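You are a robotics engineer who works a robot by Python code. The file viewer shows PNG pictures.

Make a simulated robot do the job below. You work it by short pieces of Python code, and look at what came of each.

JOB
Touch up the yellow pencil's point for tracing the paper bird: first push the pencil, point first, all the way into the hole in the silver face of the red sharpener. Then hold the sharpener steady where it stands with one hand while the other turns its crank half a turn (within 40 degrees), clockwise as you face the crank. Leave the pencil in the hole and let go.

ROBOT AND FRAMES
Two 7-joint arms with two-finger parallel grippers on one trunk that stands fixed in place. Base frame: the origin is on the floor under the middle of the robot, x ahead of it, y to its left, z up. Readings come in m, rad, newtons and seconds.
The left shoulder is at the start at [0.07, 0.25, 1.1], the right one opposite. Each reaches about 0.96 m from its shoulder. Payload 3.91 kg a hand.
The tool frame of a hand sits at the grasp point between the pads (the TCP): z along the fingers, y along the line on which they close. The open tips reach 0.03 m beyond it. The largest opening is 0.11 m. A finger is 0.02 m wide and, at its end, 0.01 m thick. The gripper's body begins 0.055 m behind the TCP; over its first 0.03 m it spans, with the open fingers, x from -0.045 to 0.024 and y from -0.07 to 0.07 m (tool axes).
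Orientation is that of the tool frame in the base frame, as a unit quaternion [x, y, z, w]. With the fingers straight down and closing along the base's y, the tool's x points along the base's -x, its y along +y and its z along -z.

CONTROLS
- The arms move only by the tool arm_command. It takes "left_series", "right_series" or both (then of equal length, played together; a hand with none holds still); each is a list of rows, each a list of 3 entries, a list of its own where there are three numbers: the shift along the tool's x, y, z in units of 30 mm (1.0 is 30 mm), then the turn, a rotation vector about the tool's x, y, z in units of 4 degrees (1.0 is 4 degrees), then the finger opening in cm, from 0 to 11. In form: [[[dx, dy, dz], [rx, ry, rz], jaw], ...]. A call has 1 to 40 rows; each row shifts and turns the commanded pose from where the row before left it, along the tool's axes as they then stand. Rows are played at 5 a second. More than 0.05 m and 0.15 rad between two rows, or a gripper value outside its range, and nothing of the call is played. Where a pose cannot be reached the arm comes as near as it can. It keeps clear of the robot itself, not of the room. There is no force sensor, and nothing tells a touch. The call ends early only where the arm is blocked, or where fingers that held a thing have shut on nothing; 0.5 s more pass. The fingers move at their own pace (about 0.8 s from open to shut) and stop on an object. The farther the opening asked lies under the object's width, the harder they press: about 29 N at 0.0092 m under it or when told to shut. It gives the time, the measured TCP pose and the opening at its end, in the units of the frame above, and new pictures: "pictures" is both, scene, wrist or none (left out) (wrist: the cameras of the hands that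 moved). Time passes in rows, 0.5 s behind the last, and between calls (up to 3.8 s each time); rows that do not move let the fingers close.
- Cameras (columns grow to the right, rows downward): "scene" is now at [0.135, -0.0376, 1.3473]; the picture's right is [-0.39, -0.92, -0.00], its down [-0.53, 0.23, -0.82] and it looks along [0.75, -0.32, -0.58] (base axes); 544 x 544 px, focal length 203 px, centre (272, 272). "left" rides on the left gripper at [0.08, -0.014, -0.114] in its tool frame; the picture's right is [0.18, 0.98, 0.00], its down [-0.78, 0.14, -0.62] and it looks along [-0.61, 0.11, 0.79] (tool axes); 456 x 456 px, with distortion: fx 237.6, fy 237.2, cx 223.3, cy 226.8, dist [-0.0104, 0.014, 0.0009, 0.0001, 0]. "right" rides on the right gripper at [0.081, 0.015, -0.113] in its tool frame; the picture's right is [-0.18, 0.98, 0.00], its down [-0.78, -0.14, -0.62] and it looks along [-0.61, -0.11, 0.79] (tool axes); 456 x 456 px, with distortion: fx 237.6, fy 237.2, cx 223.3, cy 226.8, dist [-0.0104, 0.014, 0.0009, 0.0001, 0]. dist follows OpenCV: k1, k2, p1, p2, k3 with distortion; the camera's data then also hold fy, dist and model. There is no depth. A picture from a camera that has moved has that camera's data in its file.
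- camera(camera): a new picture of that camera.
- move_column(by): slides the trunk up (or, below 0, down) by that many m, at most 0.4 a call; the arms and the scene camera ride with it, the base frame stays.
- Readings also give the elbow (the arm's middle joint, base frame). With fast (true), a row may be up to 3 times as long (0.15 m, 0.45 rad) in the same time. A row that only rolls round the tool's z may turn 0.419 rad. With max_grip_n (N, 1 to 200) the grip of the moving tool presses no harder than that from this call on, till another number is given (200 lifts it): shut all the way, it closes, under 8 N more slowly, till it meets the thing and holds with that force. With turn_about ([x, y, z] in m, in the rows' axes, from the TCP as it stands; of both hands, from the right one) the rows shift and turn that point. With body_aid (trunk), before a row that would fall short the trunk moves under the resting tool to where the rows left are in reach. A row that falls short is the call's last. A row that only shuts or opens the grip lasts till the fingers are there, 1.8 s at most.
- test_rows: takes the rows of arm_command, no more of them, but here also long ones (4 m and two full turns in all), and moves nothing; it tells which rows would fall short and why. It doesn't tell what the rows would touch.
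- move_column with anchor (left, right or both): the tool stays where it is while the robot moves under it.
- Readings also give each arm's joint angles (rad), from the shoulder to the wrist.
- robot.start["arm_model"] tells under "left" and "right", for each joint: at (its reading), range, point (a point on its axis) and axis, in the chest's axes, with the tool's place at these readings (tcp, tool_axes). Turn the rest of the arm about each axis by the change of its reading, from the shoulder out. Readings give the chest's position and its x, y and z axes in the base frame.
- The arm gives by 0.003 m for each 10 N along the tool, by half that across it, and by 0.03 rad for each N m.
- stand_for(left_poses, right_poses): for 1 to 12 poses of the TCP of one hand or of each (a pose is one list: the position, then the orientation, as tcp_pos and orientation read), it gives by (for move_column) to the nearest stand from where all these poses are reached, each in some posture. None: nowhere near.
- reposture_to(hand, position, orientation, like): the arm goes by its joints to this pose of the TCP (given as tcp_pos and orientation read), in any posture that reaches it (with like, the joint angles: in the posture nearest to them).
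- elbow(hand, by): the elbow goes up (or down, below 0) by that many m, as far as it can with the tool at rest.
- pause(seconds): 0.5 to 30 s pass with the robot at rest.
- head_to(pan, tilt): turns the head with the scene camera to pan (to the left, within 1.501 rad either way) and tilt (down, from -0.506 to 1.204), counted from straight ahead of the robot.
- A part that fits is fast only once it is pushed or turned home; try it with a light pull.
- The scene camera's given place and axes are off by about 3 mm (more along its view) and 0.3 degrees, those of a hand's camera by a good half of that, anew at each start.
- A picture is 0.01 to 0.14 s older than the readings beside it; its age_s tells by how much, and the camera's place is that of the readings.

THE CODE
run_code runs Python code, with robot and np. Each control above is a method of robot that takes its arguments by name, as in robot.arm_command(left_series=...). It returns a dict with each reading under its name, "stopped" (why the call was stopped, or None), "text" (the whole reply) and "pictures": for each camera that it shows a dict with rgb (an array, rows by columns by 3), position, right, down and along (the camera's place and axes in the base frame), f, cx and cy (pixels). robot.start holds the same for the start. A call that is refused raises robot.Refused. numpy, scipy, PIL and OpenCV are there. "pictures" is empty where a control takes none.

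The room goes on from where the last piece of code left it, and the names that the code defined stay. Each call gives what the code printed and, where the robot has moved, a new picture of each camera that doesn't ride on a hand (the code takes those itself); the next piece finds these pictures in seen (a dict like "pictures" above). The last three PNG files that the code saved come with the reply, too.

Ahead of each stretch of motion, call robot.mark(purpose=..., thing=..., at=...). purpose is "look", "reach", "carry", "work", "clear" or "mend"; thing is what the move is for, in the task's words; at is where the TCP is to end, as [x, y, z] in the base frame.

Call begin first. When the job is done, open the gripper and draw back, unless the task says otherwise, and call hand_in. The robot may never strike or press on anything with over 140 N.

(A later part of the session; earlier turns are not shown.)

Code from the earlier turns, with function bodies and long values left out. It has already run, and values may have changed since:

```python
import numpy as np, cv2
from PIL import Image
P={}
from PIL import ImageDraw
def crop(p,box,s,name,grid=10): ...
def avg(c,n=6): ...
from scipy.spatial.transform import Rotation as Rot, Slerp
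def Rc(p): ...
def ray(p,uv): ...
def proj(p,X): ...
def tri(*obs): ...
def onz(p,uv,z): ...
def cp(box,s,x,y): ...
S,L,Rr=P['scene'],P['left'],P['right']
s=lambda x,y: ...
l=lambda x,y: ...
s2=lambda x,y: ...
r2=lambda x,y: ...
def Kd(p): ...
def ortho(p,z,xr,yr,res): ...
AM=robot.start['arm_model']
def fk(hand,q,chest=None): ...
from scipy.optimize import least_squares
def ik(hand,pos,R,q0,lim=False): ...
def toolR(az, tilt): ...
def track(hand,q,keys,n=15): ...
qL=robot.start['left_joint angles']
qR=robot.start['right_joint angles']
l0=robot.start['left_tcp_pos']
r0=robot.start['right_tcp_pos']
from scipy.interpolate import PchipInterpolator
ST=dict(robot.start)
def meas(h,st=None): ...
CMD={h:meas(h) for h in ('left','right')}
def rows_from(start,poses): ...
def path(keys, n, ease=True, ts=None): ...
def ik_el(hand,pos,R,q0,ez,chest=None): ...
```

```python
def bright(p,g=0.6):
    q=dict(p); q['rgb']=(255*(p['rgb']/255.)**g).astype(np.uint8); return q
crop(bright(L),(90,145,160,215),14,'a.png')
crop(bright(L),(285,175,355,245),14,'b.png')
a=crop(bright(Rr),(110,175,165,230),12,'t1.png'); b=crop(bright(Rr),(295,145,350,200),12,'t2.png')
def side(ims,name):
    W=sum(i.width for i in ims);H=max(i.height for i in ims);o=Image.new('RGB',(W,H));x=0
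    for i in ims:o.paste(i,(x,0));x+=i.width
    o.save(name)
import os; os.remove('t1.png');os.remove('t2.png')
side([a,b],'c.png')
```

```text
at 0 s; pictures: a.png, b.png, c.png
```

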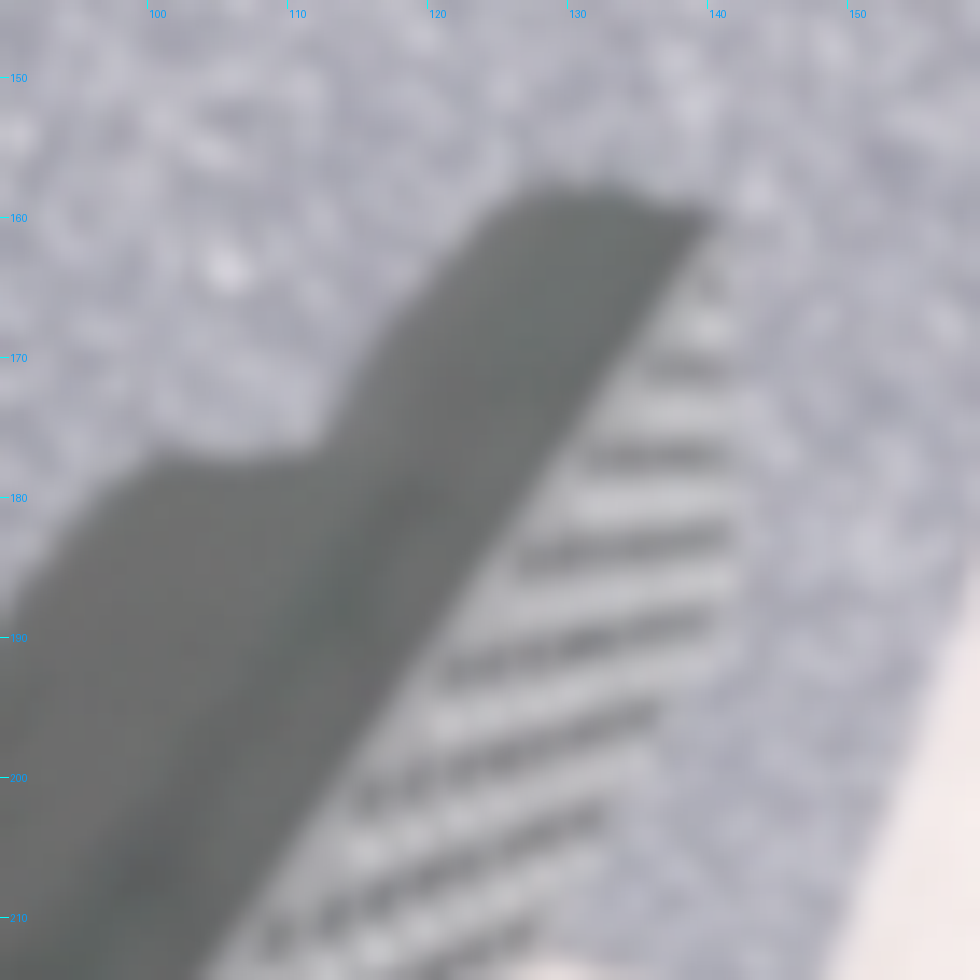

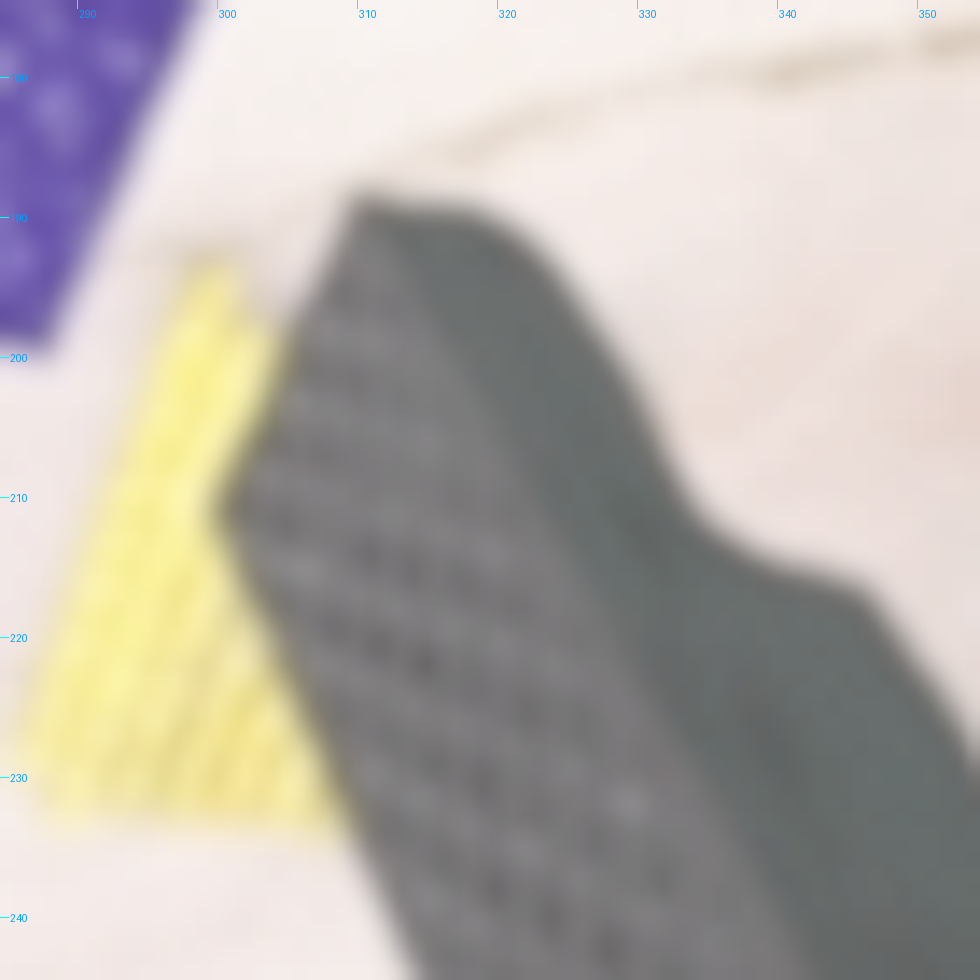

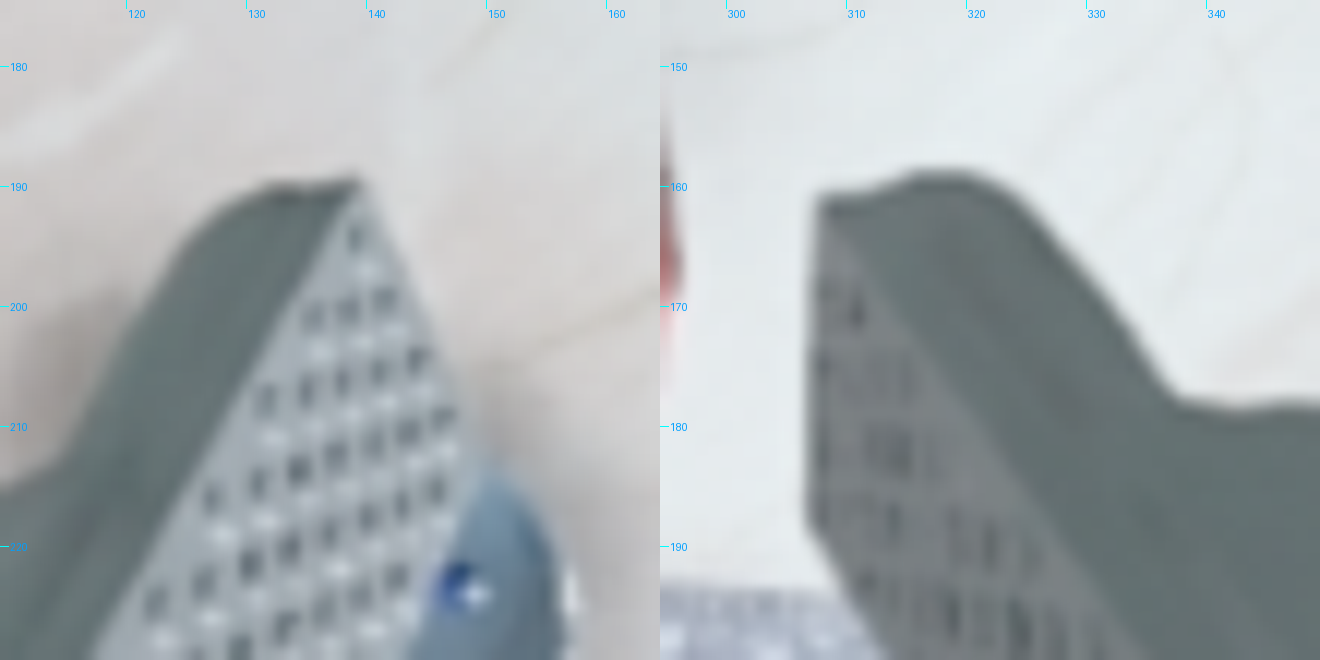

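```python
def intool(p,pose):
    q=dict(p); t,R=pose
    q['position']=R.T@(p['position']-t)
    for k in ('right','down','along'): q[k]=R.T@p[k]
    return q
def onplane(p,uv,ax,val):
    o,v=ray(p,uv); return o+v*(val-o[ax])/v[ax]
Lt=intool(L,meas('left'));Rt=intool(Rr,meas('right'))
print(Lt['position'],Rt['position'])
for uv,y in (((140.5,158.9),-.055),((141.5,187),-.055),((309.5,187.8),.055),((299.2,211),.055)): print('L',onplane(Lt,uv,1,y))
for uv,y in (((139.4,188.9),-.055),((149.8,212),-.055),((307.4,160.5),.055),((306.4,188.2),.055)): print('R',onplane(Rt,uv,1,y))
for z in (0.762,0.768,0.774):
    print(z,onz(L,(215,127.5),z),onz(L,(265.8,166.7),z))
for x in (0.455,0.46,0.465,0.47): print('hole',onplane(S,(322.6,324.9),0,x))
for uv in ((286.6,133.1),(242.4,140.9),(248.6,178.5)): print(onz(Rr,uv,0.762))
for uv in ((326,348.6),(347.7,339),(313,331.5)): print(onz(S,uv,0.762))
```

```text
[ 0.0802 -0.014  -0.1137] [ 0.0804  0.0156 -0.113 ]
L [ 0.0123 -0.055   0.0318]
L [-0.0084 -0.055   0.0321]
L [0.0161 0.055  0.0232]
L [-0.0022  0.055   0.0227]
R [ 0.0123 -0.055   0.0308]
R [-0.0072 -0.055   0.0308]
R [0.0163 0.055  0.0226]
R [-0.0026  0.055   0.0226]
0.762 [ 0.6406 -0.1134  0.762 ] [0.7024 0.0094 0.762 ]
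0.768 [ 0.639  -0.1135  0.768 ] [0.7    0.0078 0.768 ]
0.774 [ 0.6373 -0.1136  0.774 ] [0.6976 0.0062 0.774 ]
hole [ 0.455  -0.3452  0.8509]
hole [ 0.46   -0.35    0.8431]
hole [ 0.465  -0.3548  0.8353]
hole [ 0.47   -0.3596  0.8276]
[ 0.4227 -0.3541  0.762 ]
[ 0.4224 -0.4444  0.762 ]
[ 0.5099 -0.4414  0.762 ]
[ 0.4267 -0.3541  0.762 ]
[ 0.4283 -0.4434  0.762 ]
[ 0.5011 -0.3523  0.762 ]
at 0 s; pictures: none, as the robot has not moved
```

```python
VIEWS=[]
def addview(c,p=None,n=4):
    p=p or avg(c,n); p['cam']=c; p['pose']=meas(c) if c!='scene' else None; p['st']={k:v for k,v in ST.items() if k not in('pictures','arm_model')}
    VIEWS.append(p); p['id']=len(VIEWS)-1; return p
for c in ('scene','left','right'): addview(c,P[c])
KEY={'left':(*l0,180,0,11),'right':(*r0,180,0,11)}
def go(h,ps,test=True,**kw):
    global ST
    rows=rows_from(CMD[h],ps)
    print('max step',max(np.linalg.norm(r[0]) for r in rows)*0.03,max(np.linalg.norm(r[1]) for r in rows)*np.radians(4))
    if test:
        t=robot.test_rows(**{h+'_series':rows})['text']
        if 'every row is in reach' not in t: print(t); return None
    r=robot.arm_command(**{h+'_series':rows},**kw); ST={**ST,**r}
    CMD[h]=(np.array(ps[-1][0]),ps[-1][1])
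    p,R=meas(h); print(r['text']); print('cmd',CMD[h][0],'err mm',(p-CMD[h][0])*1000,'deg',np.degrees(Rot.from_matrix(R@CMD[h][1].T).as_rotvec()))
    return r
def gok(h,keys,n,ts=None,**kw):
    r=go(h,path([KEY[h]]+list(keys),n,ts=ts),**kw)
    if r: KEY[h]=tuple(keys[-1])
    return r
pe=np.array([0.639,-0.1135,0.768]);pt=np.array([0.700,0.0078,0.768]);d=(pt-pe)/np.linalg.norm(pt-pe)
az=360+np.degrees(np.arctan2(d[1],d[0]));TH=25
g=pe+d*0.035; Rg=toolR(az,TH); corner=np.array([-0.008,0,0.03])
tcp=g+np.array([0,0,0.05])-Rg@corner; print(az,tcp)
robot.mark(purpose='reach',thing='yellow pencil',at=(tcp-[0,0,0.052]).tolist())
gok('left',[(*tcp,az,TH,3.5)],32)
L1=addview('left');S1=addview('scene')
crop(L1,(0,0,456,300),3,'a.png',20)
```

```text
423.30284416353976 [ 0.6523 -0.0871  0.8486]
max step 0.010386473478737624 0.14844349413785704
t: 7.7
left_tcp_pos: [0.6539, -0.0855, 0.8489]
left_orientation: [0.83, 0.514, 0.185, -0.114]
left_width: 0.034
left_joint angles: [1.693, -0.178, -2.004, 1.073, -1.566, 1.534, 2.34]
left_elbow: [0.4567, 0.1573, 1.1402]
right_tcp_pos: [0.3362, -0.4712, 1.1448]
right_orientation: [-0.001, 1.0, 0.002, -0.001]
right_width: 0.1101
right_joint angles: [0.515, 1.744, 0.115, 2.108, -1.079, 2.012, -2.529]
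right_elbow: [0.0532, -0.6426, 1.1716]
left joints allow a turn about the tool's z of: [5.236, -0.524]
trunk travel left (down, up): [-0.535, 0.405]
chest position: [0.003, -0.0031, 1.0993]
chest axes: [[1.0, 0.0, -0.0032], [0.0, 1.0, 0.0023], [0.0032, -0.0023, 1.0]]
head pan, tilt: [-0.405, 0.614]
cmd [ 0.6523 -0.0871  0.8486] err mm [1.6141 1.5806 0.3298] deg [ 0.063  -0.0917  0.2232]
at 8 s; pictures: scene, a.png
```

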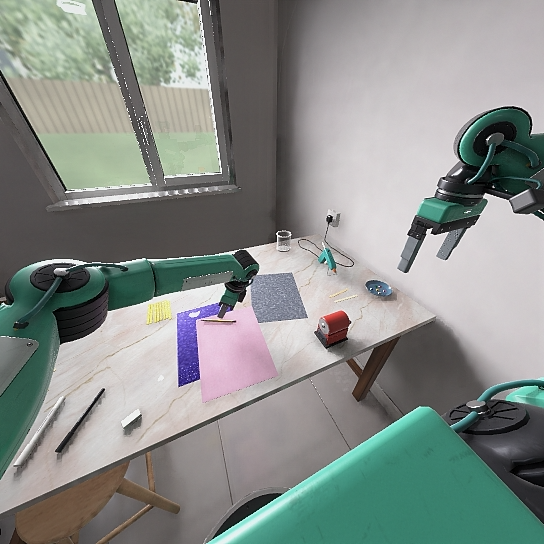

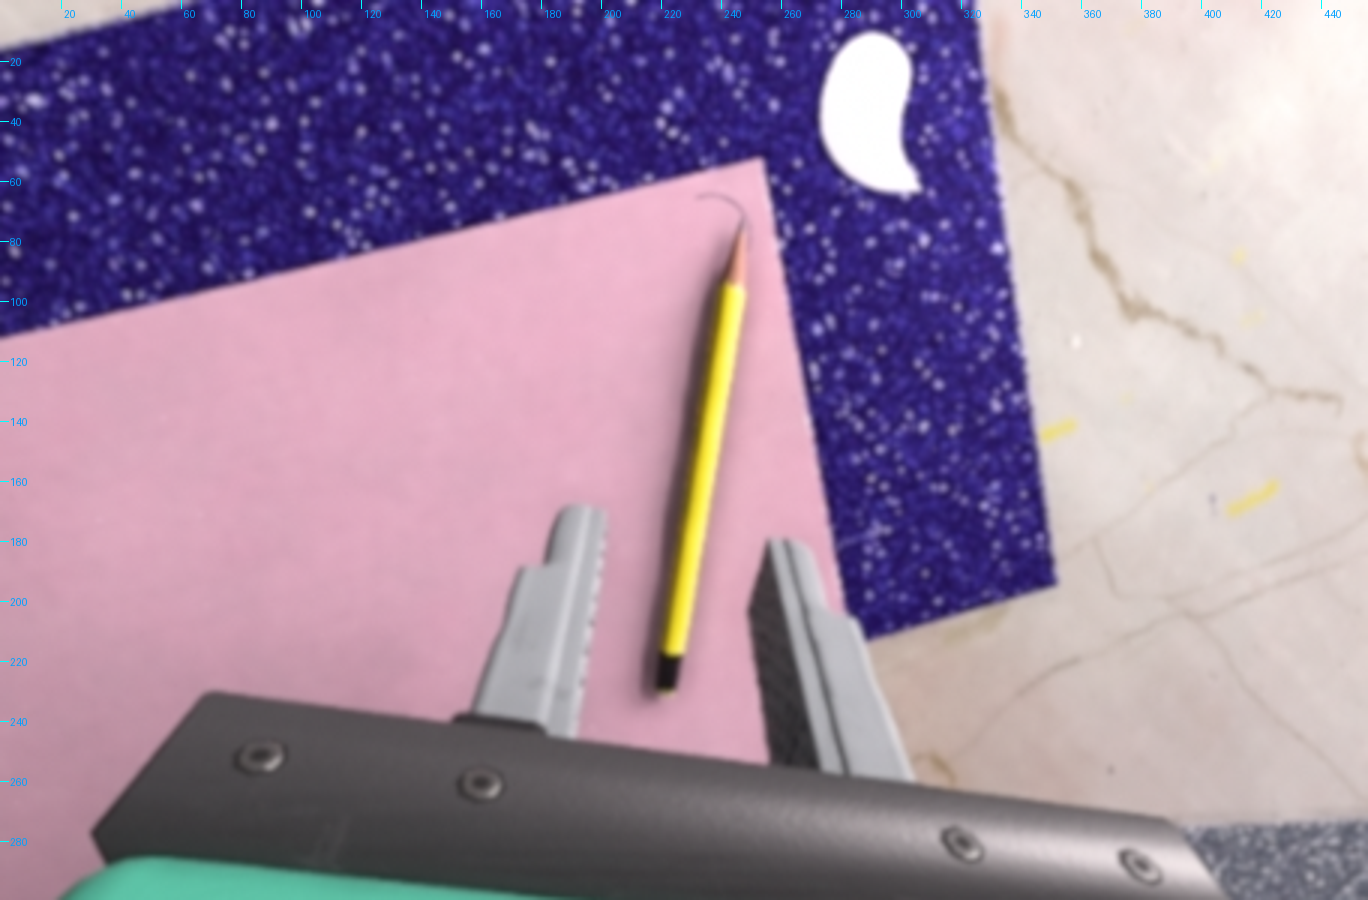

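```python
l1=lambda x,y:(L1,cp((0,0),3,x,y))
print('pink fl',tri(l(886,568),l1(763,157)))
print('purple fr',tri(l(614,620),l1(1058,584)))
print('junction',tri(l(633,510),l1(866,641)))
print('dot',tri(l(690,648),l1(1058,431)))
print('dot2',tri(l(611,719),l1(1252,500)))
print('ferrule',tri((L,(219.6,131.5)),l1(673,655)))
def centroid(p,box,thr=0.5,ch=1):
    a=p['rgb'][box[1]:box[3],box[0]:box[2],ch].astype(np.float32); a=cv2.resize(a,None,fx=8,fy=8,interpolation=cv2.INTER_CUBIC)
    m=(a>np.median(a)+thr*(a.max()-np.median(a))).astype(np.uint8)
    n,lab,st,ce=cv2.connectedComponentsWithStats(m); k=lab[a.shape[0]//2,a.shape[1]//2]
    return ((ce[k][0]+.5)/8-.5+box[0],(ce[k][1]+.5)/8-.5+box[1])
b0=centroid(L,(252,172,280,195));b1=centroid(L1,(262,0,315,75));b2=centroid(Rr,(418,221,444,235));b3=centroid(S,(184,309,202,319))
print('bird',tri((L,b0),(L1,b1)),tri((L,b0),(L1,b1),(Rr,b2),(S,b3)))
ims=[Image.fromarray(ortho(p,0.768,(0.58,0.90),(-0.26,0.10),0.0007)) for p in (L,L1)]
side(ims,'a.png')
crop(L1,(170,155,290,240),10,'b.png')
crop(L1,(215,50,275,110),14,'c.png')
```

```text
pink fl (array([0.7417, 0.0469, 0.6923]), [array([0.6, 0.6]), array([-0.6,  2.4])])
purple fr (array([ 0.7752, -0.1197,  0.7643]), [array([0. , 2.5]), array([-6.3,  2.1])])
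junction (array([ 0.7159, -0.1209,  0.7459]), [array([-1.3,  2.5]), array([-6. , -0.6])])
dot (array([ 0.7802, -0.0735,  0.7713]), [array([0.3, 1.9]), array([-5.2,  3.1])])
dot2 (array([ 0.8343, -0.1115,  0.7746]), [array([0.7, 1.6]), array([-4.7,  3.4])])
ferrule (array([ 0.6537, -0.1049,  0.7457]), [array([-1.4,  1. ]), array([-2.9, -1.6])])
bird (array([0.7614, 0.035 , 0.732 ]), [array([0.3, 2. ]), array([-4.6,  4.5])]) (array([0.7472, 0.024 , 0.7626]), [array([-0.6,  2.2]), array([-5.7,  4.7]), array([0.6, 0.8]), array([-0.1,  0.7])])
at 8 s; pictures: a.png, b.png, c.png
```

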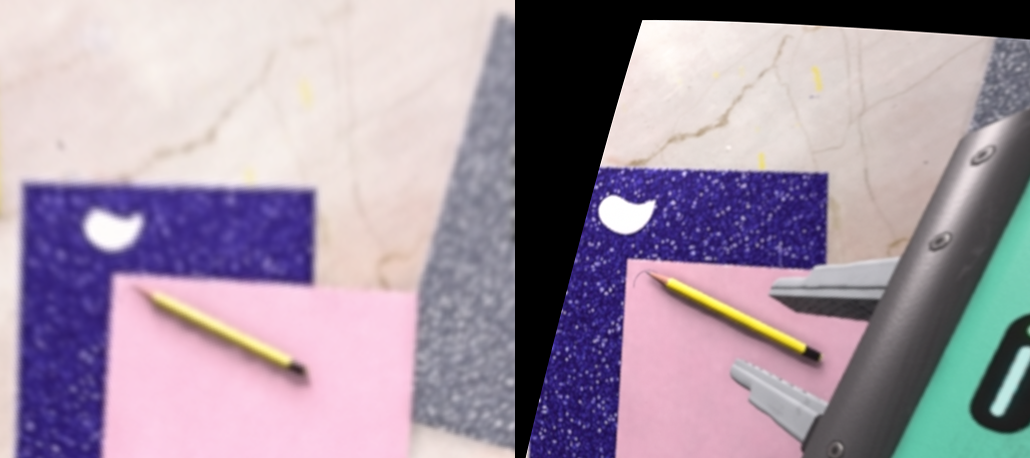

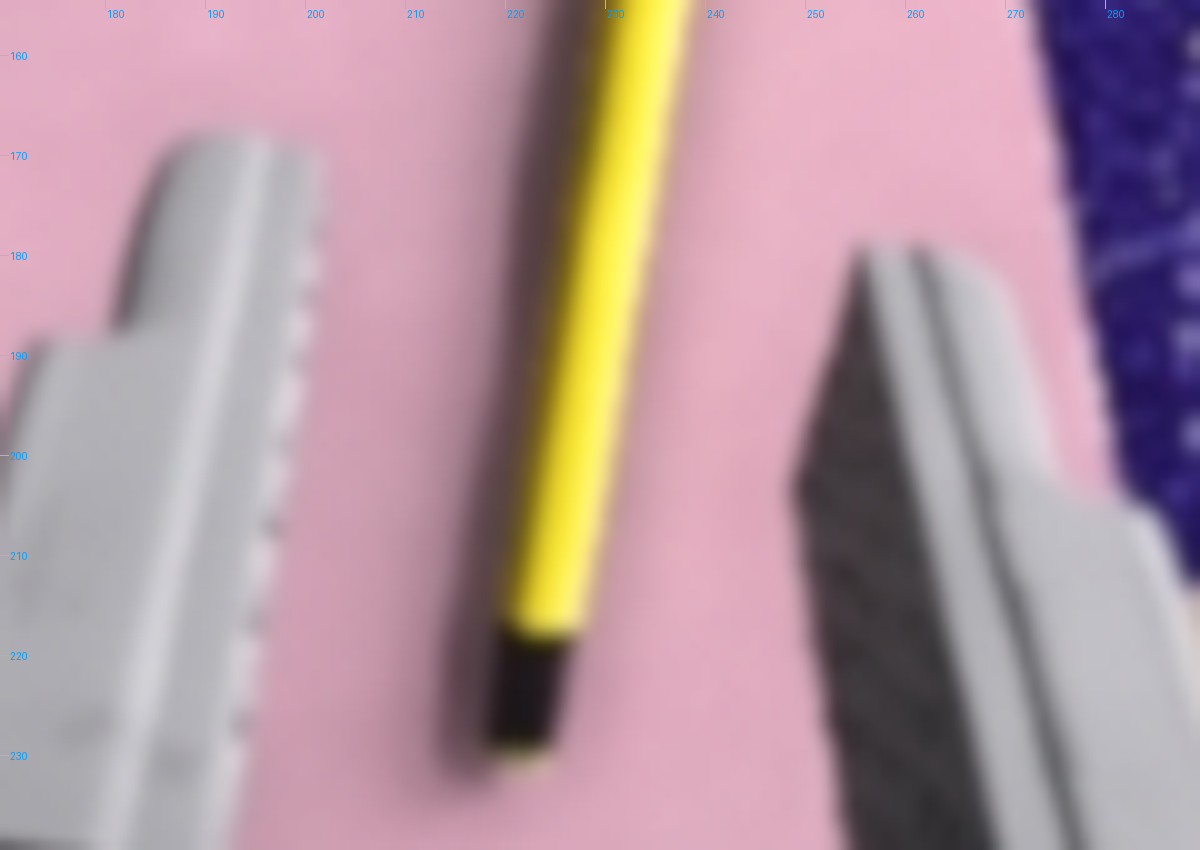

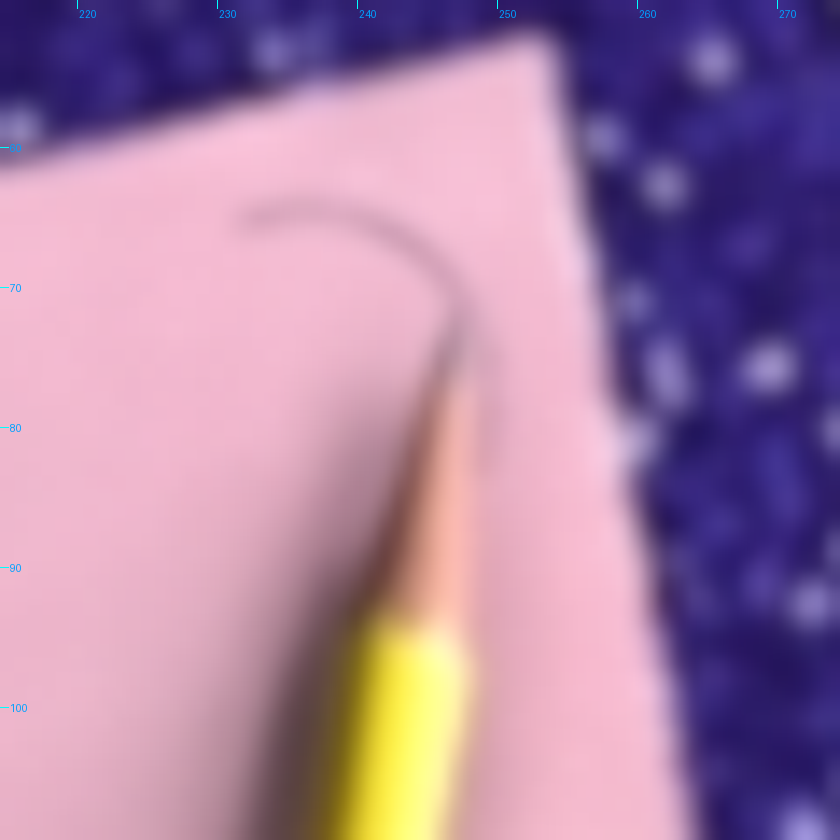

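```python
from scipy.ndimage import gaussian_filter
def okmask(p):
    # where the table may be seen (not the own gripper)
    if 'mask' in p: return p['mask']
    H,W=p['rgb'].shape[:2]; m=np.ones((H,W),np.uint8)
    if p['cam']!='scene':
        pt=intool(p,p['pose']); w=p['st'][p['cam']+'_width']/2
        for sg in (-1,1):
            c=[(x,sg*(w+y),z) for x in(-0.008,0.018) for y,z in((-0.003,0.03),(0.012,0.03),(0.02,0.0),(0.02,-0.05),(-0.003,-0.05))]
            cv2.fillConvexPoly(m,cv2.convexHull(proj(pt,c).astype(np.int32)),0)
        poly=[(0,215),(456,272),(456,456),(0,456)] if p['cam']=='left' else [(0,272),(456,215),(456,456),(0,456)]
        cv2.fillPoly(m,[np.array(poly)],0)
    a=p['rgb'].astype(int); green=((a[...,1]-a[...,0]>25)&(a[...,1]>=a[...,2])).astype(np.uint8)
    m[cv2.dilate(green,np.ones((7,7),np.uint8))>0]=0
    c=[(x,y,z) for x in(0.415,0.51) for y in(-0.48,-0.345) for z in (0.76,0.87)]
    cc=(np.array(c)-p['position'])@Rc(p)
    if (cc[:,2]>0.02).all() and (np.abs(cc[:,:2]/cc[:,2:])<2).all(): cv2.fillConvexPoly(m,cv2.convexHull(proj(p,c).astype(np.int32)),0)
    p['mask']=m; return m
def patch(p,X,half,res,blur):
    n=int(round(half/res)); g=np.arange(-n,n+1)*res
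    A,B=np.meshgrid(g,g,indexing='ij'); pts=np.stack([X[0]+A.ravel(),X[1]+B.ravel(),np.full(A.size,X[2])],1)
    c=(np.array(X)-p['position'])@Rc(p)
    if c[2]<0.02 or np.abs(c[:2]/c[2]).max()>1.4: return None,None
    uv=proj(p,pts).reshape(A.shape+(2,)).astype(np.float32)
    im=cv2.remap(p['rgb'].astype(np.float32),uv[...,0],uv[...,1],cv2.INTER_CUBIC,borderMode=cv2.BORDER_REPLICATE)
    mk=cv2.remap(okmask(p),uv[...,0],uv[...,1],cv2.INTER_NEAREST)
    if blur>0: im=gaussian_filter(im,(blur/res,blur/res,0))
    return im,mk
PS={'left':1.1,'right':0.7,'scene':0.5}
def sig(p,X): return PS[p['cam']]*((np.array(X)-p['position'])@p['along'])/p['f']
def match(pa,pb,X,search=0.018):
    sa,sb=sig(pa,X),sig(pb,X)
    if min(sa,sb)<=0: return None
    s=max(sa,sb)*1.15; res=s/2; half=max(0.008,8*s)
    A,ma=patch(pa,X,half,res,np.sqrt(s*s-sa*sa))
    if A is None or not ma.all(): return None
    B,mb=patch(pb,X,half+search,res,np.sqrt(s*s-sb*sb))
    if B is None or mb.mean()<0.2: return None
    def gr(I):
        I=I@np.array([.2,.4,.4],np.float32); return np.dstack(np.gradient(I)).astype(np.float32)
    GA,GB=gr(A),gr(B); G=GA.reshape(-1,2); G=G-G.mean(0); ev=np.linalg.eigvalsh(G.T@G/len(G))
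    if ev[0]<0.12*ev[1] or ev[0]<0.02: return None
    c=cv2.matchTemplate(GB,GA,cv2.TM_CCOEFF_NORMED); i,j=np.unravel_index(c.argmax(),c.shape)
    if c[i,j]<0.8 or min(i,j)==0 or max(i,j)==c.shape[0]-1 or not mb[i:i+len(A),j:j+len(A)].all(): return None
    w=c[i-1:i+2,j-1:j+2].astype(float); gg=np.array([w[2,1]-w[0,1],w[1,2]-w[1,0]])/2
    hxy=(w[2,2]+w[0,0]-w[0,2]-w[2,0])/4; Hh=np.array([[w[2,1]+w[0,1]-2*w[1,1],hxy],[hxy,w[1,2]+w[1,0]-2*w[1,1]]])
    dd=(np.array([i,j])-np.linalg.solve(Hh,gg)-(c.shape[0]-1)/2)*res
    return proj(pa,X)[0],proj(pb,np.array(X)+[dd[0],dd[1],0])[0],dd,c[i,j]
TIES={}
def ties(a,b,step=0.025,z=0.765,xr=(0.39,1.05),yr=(-0.8,0.4),search=0.018):
    out=[]
    for x in np.arange(*xr,step):
        for y in np.arange(*yr,step):
            if np.linalg.norm(np.array([x,y])-[0.67,-0.06])<0.075: continue
            m=match(a,b,(x,y,z),search)
            if m: out.append((x,y)+m)
    if len(out)>=8:
        A=np.array([o[:2] for o in out]);B=A+np.array([o[4] for o in out])
        Hm,inl=cv2.findHomography(A*1000,B*1000,cv2.RANSAC,max(sig(a,(*A.mean(0),z)),sig(b,(*A.mean(0),z)))*600)
        out=[o for o,k in zip(out,inl.ravel()) if k]
    TIES[a['id'],b['id']]=out; print(a['id'],b['id'],len(out),np.mean([o[4] for o in out],0) if out else None)
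for a,b in ((L,L1),(S,L),(S,Rr),(L,Rr),(S,L1)): ties(a,b,step=0.02)
```

```text
1 3 52 [0.0109 0.0013]
0 1 256 [-0.0061  0.0004]
0 2 56 [-0.0054 -0.0053]
1 2 46 [ 0.002  -0.0045]
0 3 14 [0.004  0.0013]
at 8 s; pictures: none, as the robot has not moved
```

```python
def corr(p,m,e):
    # m: mount error in camera axes (t3,r3,df); e: per-view error in base axes (t3,r3)
    q=dict(p); R=Rc(p); R2=Rot.from_rotvec(e[3:6]).as_matrix()@R@Rot.from_rotvec(m[3:6]).as_matrix()
    q['position']=p['position']+R@m[:3]+e[:3]; q['right'],q['down'],q['along']=R2.T
    q['f']=p['f']*(1+m[6]); q['fy']=p.get('fy',p['f'])*(1+m[6]); return q
def onzs(p,uv,z):
    K,d=Kd(p); x=cv2.undistortPoints(np.array(uv,float)[:,None,:],K,d)[:,0,:]
    v=np.c_[x,np.ones(len(x))]@Rc(p).T; return p['position']+v*((z-p['position'][2])/v[:,2])[:,None]
CAMS=['scene','left','right']
FING=[('left',(140.5,158.9),1,-.055),('left',(309.5,187.8),1,.055),('left',(299.2,211),-1,.055),
      ('left',(255.2,178.5),1,.017),('left',(248.3,203),-1,.017),('left',(202.3,169.3),1,-.017),
      ('right',(139.4,188.9),1,-.055),('right',(149.8,212),-1,-.055),('right',(307.4,160.5),1,.055),('right',(306.4,188.2),-1,.055)]
TC={'left':Lt,'right':Rt}
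def BA(st=0.0007,sr=0.002,sf=0.003,sm=0.002,verbose=True):
    ids=sorted({i for k in TIES for i in k})
    def un(x): return x[0],x[1:5],{c:x[5+7*i:12+7*i] for i,c in enumerate(CAMS)},{v:x[26+6*i:32+6*i] for i,v in enumerate(ids)}
    def f(x,show=False):
        z,fg,M,E=un(x); V={i:corr(VIEWS[i],M[VIEWS[i]['cam']],E[i]) for i in ids}; out=[]
        for (a,b),T in TIES.items():
            if not T: continue
            A=onzs(V[a],[t[2] for t in T],z);B=onzs(V[b],[t[3] for t in T],z)
            s=max(sig(V[a],A.mean(0)),sig(V[b],A.mean(0)))*0.4
            out.append(((A-B)[:,:2]/s).ravel())
            if show: print((a,b),'rms mm',np.sqrt(((A-B)[:,:2]**2).mean())*1000)
        for c,uv,sx,y in FING:
            r=proj(corr(TC[c],M[c],np.zeros(6)),(fg[0]+sx*(0.01+fg[1]),y+np.sign(y)*fg[3],0.03+fg[2]))[0]-uv; out.append(r/0.4)
        out.append(fg/np.array([0.002,0.001,0.002,0.0005]))
        for c in CAMS: k=1.7 if c=='scene' else 1; out.append(M[c]/np.array([sm*k,sm*k,sm*k*1.7,.003*k,.003*k,.003*k,sf]))
        for i in ids: out.append(E[i]/np.array([st]*3+[sr]*3))
        return np.concatenate(out)
    x0=np.zeros(26+6*len(ids));x0[0]=0.765
    r=least_squares(f,x0,x_scale=1e-3); sd=np.sqrt(np.diag(np.linalg.inv(r.jac.T@r.jac)))
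    z,fg,M,E=un(r.x)
    if verbose:
        f(r.x,True);print('cost',r.cost,'z',z,sd[0],'finger',fg*1000)
        for c in CAMS: print(c,np.round(M[c]*1000,1))
        for i in ids: print(i,VIEWS[i]['cam'],np.round(E[i]*1000,1))
    return z,fg,M,E
def cornerpos(p,sol):
    z,fg,M,E=sol; c=p['cam']; t=corr(TC[c],M[c],np.zeros(6)); v=corr(p,M[c],E[p['id']])
    return v['position']+Rc(v)@Rc(t).T@(np.array([fg[0]-0.01-fg[1],0,0.03+fg[2]])-t['position'])
for kw in (dict(),dict(st=0.003,sr=0.006),dict(sf=0.02)):
    sol=BA(**kw); c=cornerpos(L1,sol); print('corner',c,'above table',c[2]-sol[0]); print()
```

```text
(1, 3) rms mm 0.39035942224588166
(0, 1) rms mm 0.4299411665265236
(0, 2) rms mm 0.43348659399728384
(1, 2) rms mm 0.4272428381326548
(0, 3) rms mm 0.8351897075906234
cost 124.75838687387922 z 0.7585918412544093 0.0016342527288043707 finger [ 0.4286 -0.3393 -0.6711  0.4541]
scene [ 4.4 -2.2 -2.1 -4.1 -1.6 -1.1 -0.7]
left [-2.8  1.2  4.3 -3.6  1.5 -2.5 -2.5]
right [-0.2  2.1  2.2 -1.4 -2.6 -2.1  0.5]
0 scene [-0.  -0.2  0.1  0.3  0.6  0.3]
1 left [ 0.3 -0.3  0.6 -1.4 -1.9  1.4]
2 right [-0.4  0.9  0.  -0.6  0.4  1.1]
3 left [ 0.2 -0.5 -0.7 -1.  -1.   0.2]
corner [ 0.6554 -0.0811  0.8176] above table 0.058961002184849565

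(1, 3) rms mm 0.3911138979993614
(0, 1) rms mm 0.4301681963805307
(0, 2) rms mm 0.4254251321666746
(1, 2) rms mm 0.42356267684212434
(0, 3) rms mm 0.811284114804111
cost 117.1082598557402 z 0.7575915551627859 0.0033208380501177086 finger [ 1.627  -0.3117 -0.3452  0.4519]
scene [ 2.  -0.9 -1.9 -1.7 -0.4  0.  -0.9]
left [-2.5  0.4  3.6 -1.6  0.7 -0.5 -1.4]
right [-0.7  1.1  1.5 -0.9 -1.5 -0.9  2.8]
0 scene [-0.6 -1.4  0.8  1.2  2.   0.4]
1 left [ 1.3 -0.1  0.6 -1.3 -5.1  1.9]
2 right [-0.8  2.6  0.3 -3.3 -1.2 -0.9]
3 left [ 0.2 -1.1 -1.7 -2.3 -2.7  0.6]
corner [ 0.6563 -0.0808  0.8167] above table 0.059149480809149946

(1, 3) rms mm 0.39423466928750045
(0, 1) rms mm 0.43034423632020363
(0, 2) rms mm 0.4319109662918462
(1, 2) rms mm 0.4247399535447849
(0, 3) rms mm 0.8348127724127311
cost 124.25294016092448 z 0.7586411377140466 0.0016353309717485683 finger [ 0.3385 -0.3428 -0.6937  0.4476]
scene [ 4.3 -2.2 -1.9 -4.  -1.5 -1.2 -1.2]
left [-2.8  1.3  4.5 -3.5  1.4 -2.5 -3.3]
right [-0.2  2.2  2.3 -1.2 -2.7 -2.2  0.2]
0 scene [-0.  -0.2  0.1  0.2  0.6  0.3]
1 left [ 0.4 -0.2  0.4 -1.5 -1.8  1.4]
2 right [-0.4  0.8  0.1 -0.7  0.4  1.1]
3 left [ 0.1 -0.5 -0.6 -1.1 -1.1  0.1]
corner [ 0.6553 -0.0812  0.8176] above table 0.05893834726101255
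at 8 s; pictures: none, as the robot has not moved
```

```python
sol=BA(verbose=False)
def C(p): 
    return corr(p,sol[2][p['cam']],sol[3].get(p['id'],np.zeros(6)))
z0=sol[0]
tip=onz(C(L1),(247.3,71.5),z0+0.0045); end=onz(C(L1),(221,230),z0+0.0045)
m1=onz(C(L1),(243.2,100),z0+0.0045);m2=onz(C(L1),(223.7,215),z0+0.0045)
d=(tip-end)/np.linalg.norm(tip-end); az=360+np.degrees(np.arctan2(d[1],d[0]))
print(tip,end,np.linalg.norm(tip-end),az,np.degrees(np.arctan2(*(m1-m2)[[1,0]])))
print('dia',np.linalg.norm(onz(C(L1),(238.8,99.3),z0+0.0045)-onz(C(L1),(247.8,100.7),z0+0.0045)))
c=cornerpos(L1,sol); tgt=tip-d*0.096; tgt[2]=z0+0.0045
new=CMD['left'][0]+tgt-c; print(tgt-c,new)
robot.mark(purpose='reach',thing='yellow pencil',at=(new-[0,0,0.0025]).tolist())
gok('left',[(*new,az-0.2,TH,2.4)],8)
L2=addview('left')
crop(L2,(0,0,456,300),3,'a.png',20)
```

```text
[0.7075 0.0069 0.7631] [ 0.647  -0.1161  0.7631] 0.13713212789656498 423.7951331131513 63.604773815153045
dia 0.007785080352361697
[ 0.0097  0.0019 -0.0545] [ 0.662  -0.0852  0.7941]
max step 0.011636431441725228 0.0010724543630855515
t: 9.8
left_tcp_pos: [0.6625, -0.0855, 0.7952]
left_orientation: [0.83, 0.515, 0.184, -0.113]
left_width: 0.024
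left_joint angles: [1.602, -0.206, -2.046, 0.991, -1.607, 1.475, 2.323]
left_elbow: [0.4595, 0.1485, 1.1007]
right_tcp_pos: [0.3362, -0.4713, 1.1448]
right_orientation: [-0.001, 1.0, 0.002, -0.001]
right_width: 0.1101
right_joint angles: [0.515, 1.744, 0.115, 2.108, -1.079, 2.012, -2.529]
right_elbow: [0.0532, -0.6426, 1.1716]
left joints allow a turn about the tool's z of: [5.236, -0.698]
trunk travel left (down, up): [-0.535, 0.405]
chest position: [0.003, -0.0031, 1.0993]
chest axes: [[1.0, 0.0, -0.0032], [0.0, 1.0, 0.0024], [0.0032, -0.0024, 1.0]]
head pan, tilt: [-0.405, 0.614]
cmd [ 0.662  -0.0852  0.7941] err mm [ 0.5    -0.2748  1.0908] deg [-0.1119 -0.0685  0.018 ]
at 10 s; pictures: scene, a.png
```

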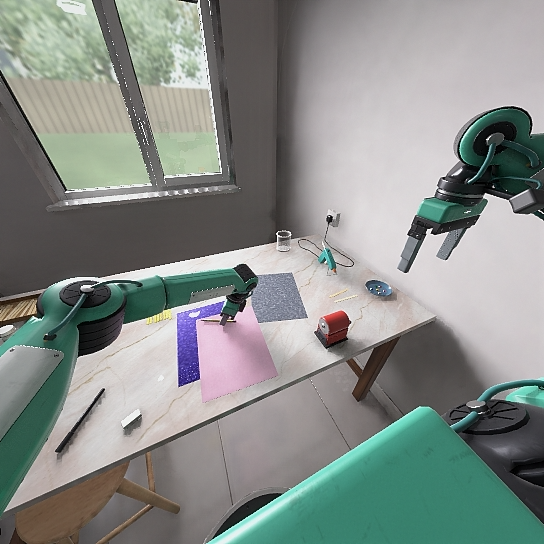

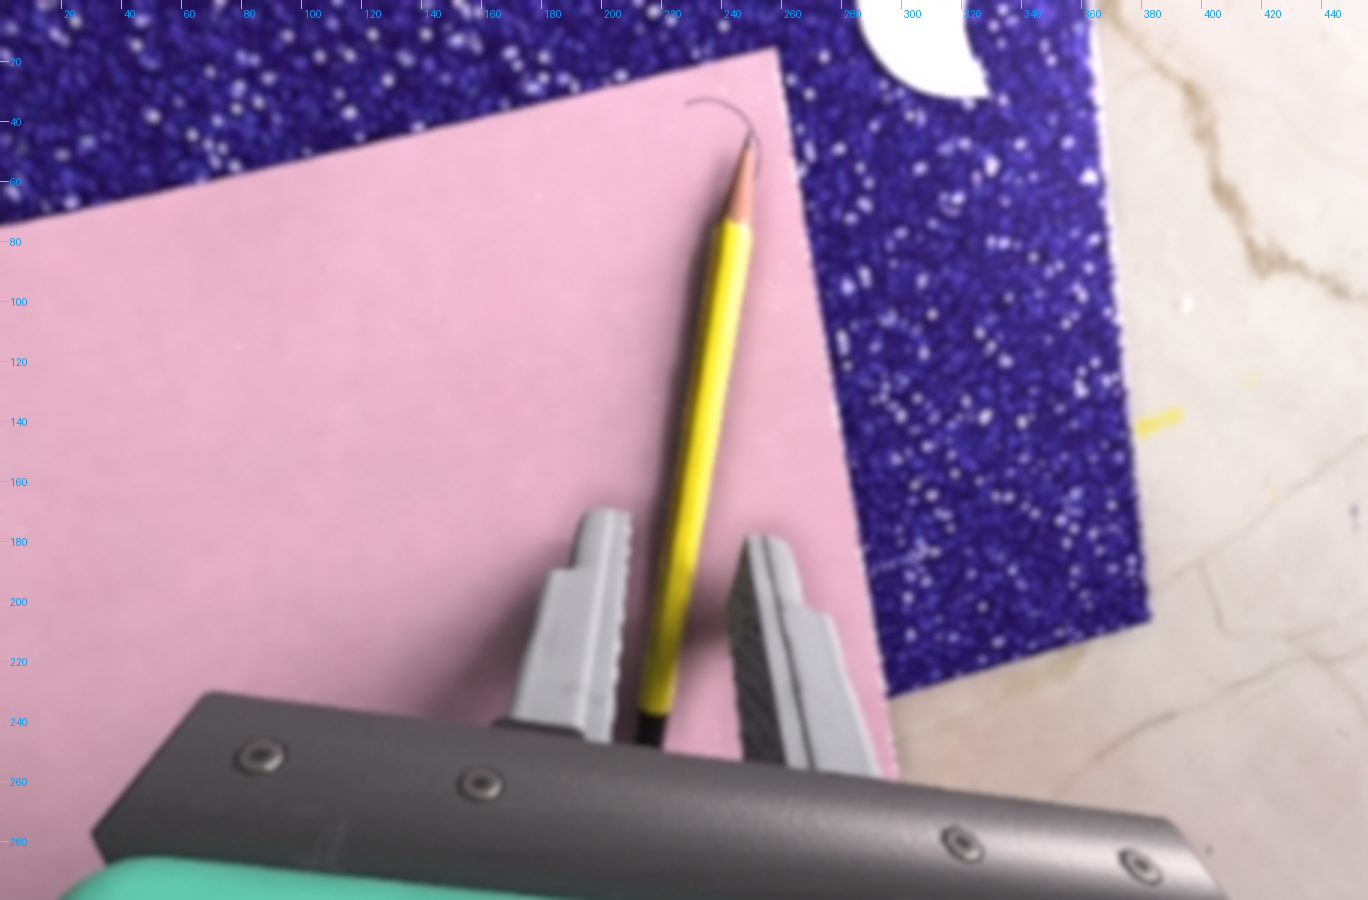

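```python
ties(L1,L2,step=0.015,z=0.762,search=0.008,xr=(0.55,0.9),yr=(-0.25,0.15))
sol=BA(); z0=sol[0]; c=cornerpos(L2,sol); print(c,c[2]-z0)
l2=lambda x,y:(C(L2),cp((0,0),3,x,y)); l1=lambda x,y:(C(L1),cp((0,0),3,x,y))
print('pink corner',tri(l1(763,156),l2(777,45)))
print('line end',tri(l1(696,197),l2(684,104)))
print('ferrule',tri(l1(673,656),l2(654,715)))
tip=onz(C(L2),(249.5,42.5),z0+0.0045); m=onz(C(L2),(223.3,200),z0+0.0045);print(tip,m,'lateral',(m-c)@toolR(az,TH)[:,1],np.degrees(np.arctan2(*(tip-m)[[1,0]])))
crop(L2,(185,160,275,250),10,'b.png')
crop(L2,(215,5,285,95),10,'c.png')
```

```text
3 5 84 [-0.0004 -0.0015]
(1, 3) rms mm 0.3953565961921494
(0, 1) rms mm 0.4292951000478964
(0, 2) rms mm 0.43657222710986837
(1, 2) rms mm 0.4217125437562794
(0, 3) rms mm 0.8322289756424507
(3, 5) rms mm 0.0932821332946795
cost 133.01375648199033 z 0.759938053869343 0.0015270206111653573 finger [ 0.2514 -0.3376 -0.6282  0.4584]
scene [ 4.6 -2.7 -1.5 -4.2 -1.6 -1.2 -0.5]
left [-3.   1.3  4.5 -3.6  2.1 -2.3 -3. ]
right [-0.2  2.2  2.4 -1.3 -2.6 -2.2  0.5]
0 scene [-0.  -0.2  0.1  0.3  0.6  0.3]
1 left [ 0.2 -0.5  0.7 -2.  -1.6  1.3]
2 right [-0.3  1.1  0.1 -0.3  0.2  1.3]
3 left [-0.2 -0.9  0.2 -0.9  0.1  0.3]
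5 left [ 0.4  0.5 -1.1 -0.5 -1.6 -0.3]
[ 0.6638 -0.0805  0.7651] 0.005210647819234193
pink corner (array([0.7166, 0.0198, 0.7616]), [array([-0., -0.]), array([0., 0.])])
line end (array([0.6963, 0.016 , 0.7589]), [array([-0.2,  0. ]), array([ 0.3, -0.1])])
ferrule (array([ 0.6519, -0.1058,  0.7662]), [array([-0.3, -0.1]), array([0.4, 0.1])])
[0.7066 0.0061 0.7644] [ 0.6636 -0.0812  0.7644] lateral 0.00013654819830230351 63.7172704688744
at 10 s; pictures: b.png, c.png
```

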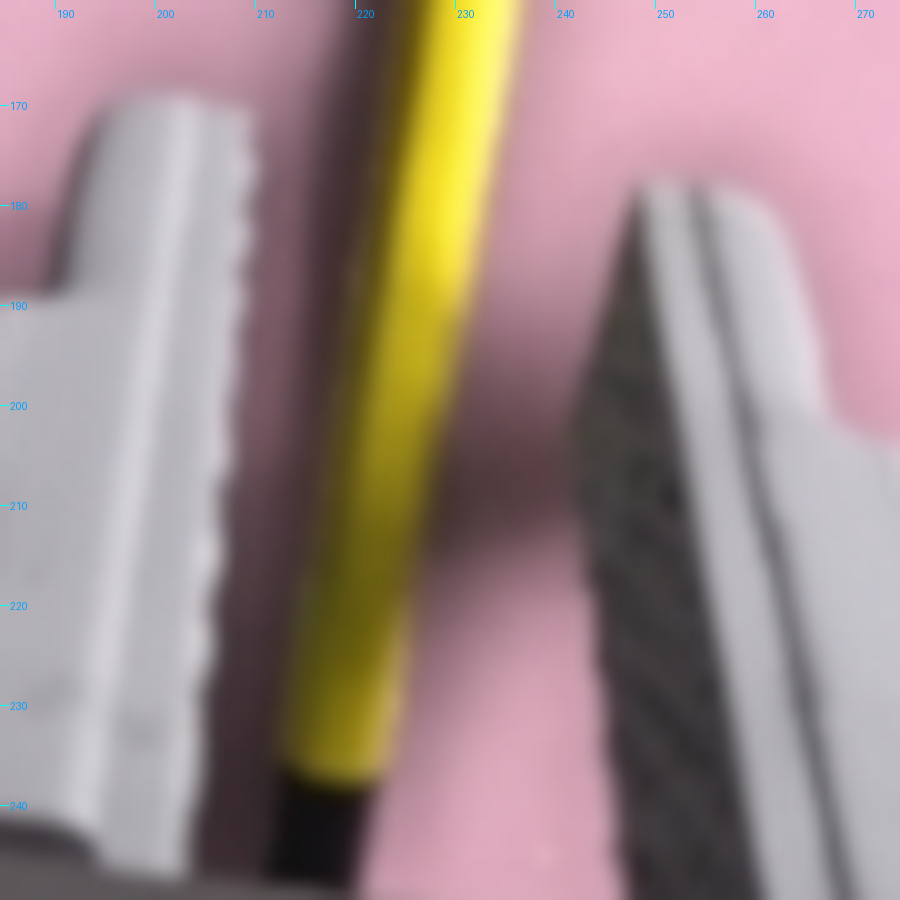

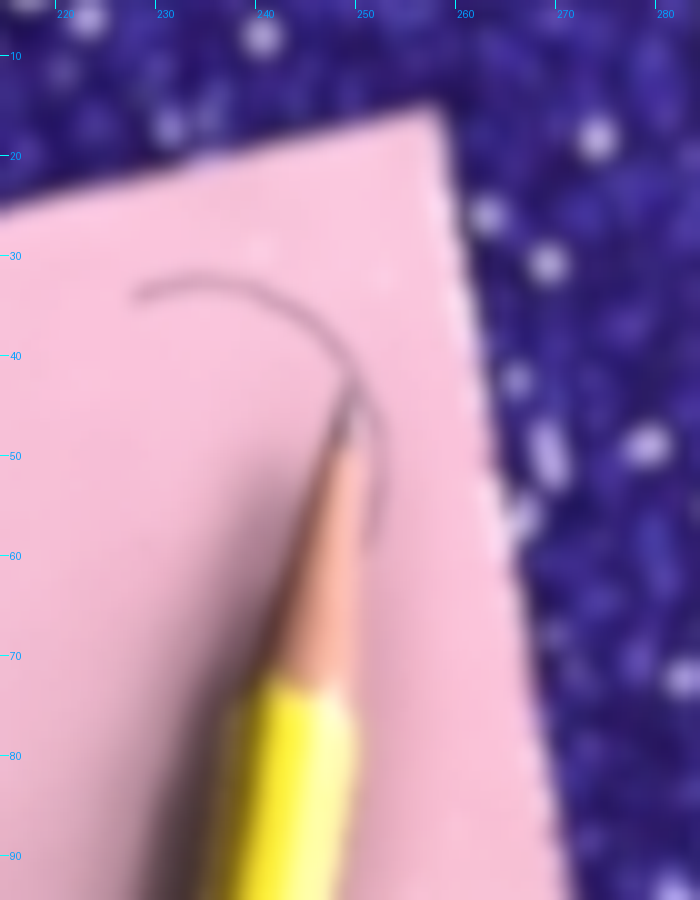

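```python
k=list(KEY['left']);k[2]-=0.0042
Rg=toolR(k[3],k[4]); p=np.array(k[:3])
robot.mark(purpose='reach',thing='yellow pencil',at=p.tolist())
go('left',[(p+[0,0,0.0015],Rg,2.4),(p,Rg,2.4),(p,Rg,0)],max_grip_n=16)
k[5]=0;KEY['left']=tuple(k)
L3=addview('left')
side([crop(L2,(170,5,290,255),4,'a.png',20),crop(L3,(170,5,290,255),4,'a.png',20)],'a.png')
ties(L2,L3,step=0.015,z=0.762,search=0.008,xr=(0.55,0.9),yr=(-0.25,0.15))
sol=BA(verbose=False); z0=sol[0]; c=cornerpos(L3,sol); print(c,c[2]-z0)
```

```text
max step 0.002700000000000036 0.0
t: 11.6
left_tcp_pos: [0.6632, -0.0851, 0.7953]
left_orientation: [0.828, 0.518, 0.184, -0.111]
left_width: 0.0067
left_joint angles: [1.599, -0.206, -2.046, 0.986, -1.609, 1.471, 2.327]
left_elbow: [0.4582, 0.1489, 1.1005]
right_tcp_pos: [0.3358, -0.4713, 1.1448]
right_orientation: [-0.001, 1.0, 0.002, -0.001]
right_width: 0.1101
right_joint angles: [0.513, 1.744, 0.113, 2.108, -1.079, 2.012, -2.529]
right_elbow: [0.0526, -0.6462, 1.1699]
left joints allow a turn about the tool's z of: [5.236, -0.698]
trunk travel left (down, up): [-0.535, 0.405]
chest position: [0.002, -0.0021, 1.0992]
chest axes: [[1.0, 0.0001, -0.0025], [-0.0001, 1.0, 0.0022], [0.0025, -0.0022, 1.0]]
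head pan, tilt: [-0.405, 0.614]
cmd [ 0.662  -0.0852  0.7899] err mm [1.2    0.1252 5.3908] deg [-0.3392 -0.2678  0.3789]
5 6 56 [ 0.0006 -0.0013]
[ 0.663  -0.0795  0.7645] 0.005164190739204155
at 12 s; pictures: scene, a.png
```

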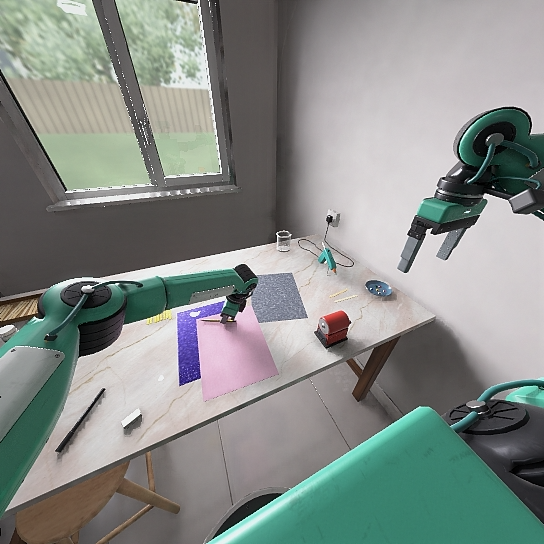

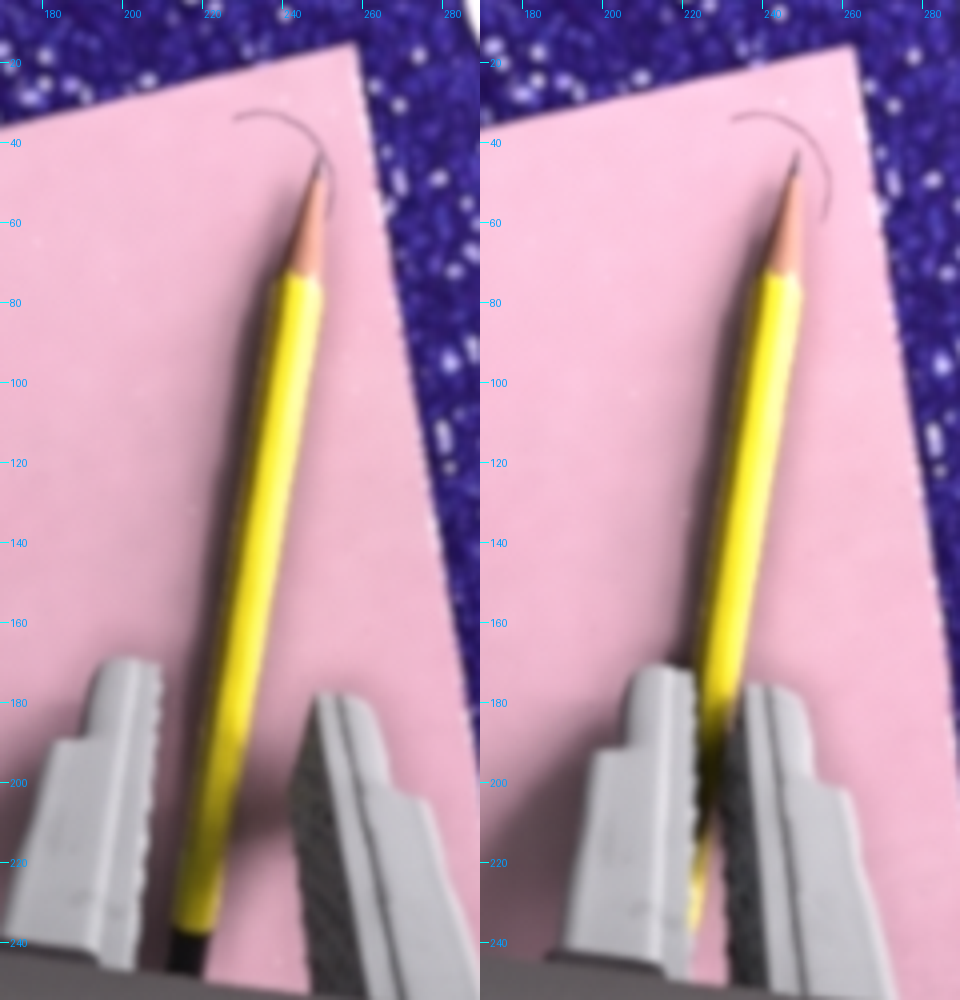

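```python
del TIES[5,6]
sol=BA(verbose=False); z0=sol[0]
s2=lambda x,y:(C(S),cp((300,295),14,x,y)); r2=lambda x,y:(C(Rr),cp((220,115),11,x,y))
print('base nl',tri(s2(370,757),r2(738,205)))
print('base nr',tri(s2(675,622),r2(252,290)))
print('knob end',tri(s2(708,380),r2(135,570)))
for uv in ((326,348.6),(347.7,339),(313.3,332.3)): print(onz(C(S),uv,z0))
print(onz(C(Rr),(248.6,178.5),z0+0.005))
for x in (0.46,0.465,0.47): print('hole',onplane(C(S),(322.6,324.9),0,x))
def overlay(p,box,s,lines,name):
    im=crop(p,box,s,name); d=ImageDraw.Draw(im); q=C(p)
    for ln in lines:
        uv=(proj(q,ln)-np.array(box[:2])+0.5)*s
        d.line([tuple(u) for u in uv],fill=(0,255,0),width=1)
    im.save(name); return im
def circ(c,r,n=40): 
    a=np.linspace(0,2*np.pi,n); return np.array(c)+r*np.c_[np.cos(a),0*a,np.sin(a)]
def rect(x0,x1,y0,y1,z): return np.array([(x0,y0,z),(x1,y0,z),(x1,y1,z),(x0,y1,z),(x0,y0,z)])
xc,zc=0.465,0.835
lines=[rect(0.425,0.505,-0.442,-0.352,z0),circ((xc,-0.357,zc),0.033),circ((xc,-0.437,zc),0.033),circ((xc,-0.353,zc),0.005)]
overlay(S,(300,295,370,365),14,lines,'a.png');overlay(Rr,(220,115,310,205),11,lines,'b.png')
```

```text
base nl (array([ 0.424 , -0.3563,  0.764 ]), [array([-0.2, -0.2]), array([-0.1, -0.4])])
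base nr (array([ 0.4247, -0.4458,  0.7639]), [array([0., 0.]), array([0., 0.])])
knob end (array([ 0.4592, -0.4745,  0.8014]), [array([-0. , -0.1]), array([-0. , -0.1])])
[ 0.4248 -0.3586  0.7599]
[ 0.4265 -0.4483  0.7599]
[ 0.496  -0.3556  0.7599]
[ 0.5113 -0.4428  0.7649]
hole [ 0.46   -0.3559  0.8393]
hole [ 0.465  -0.3608  0.8314]
hole [ 0.47   -0.3656  0.8236]
at 12 s; pictures: a.png, b.png
```

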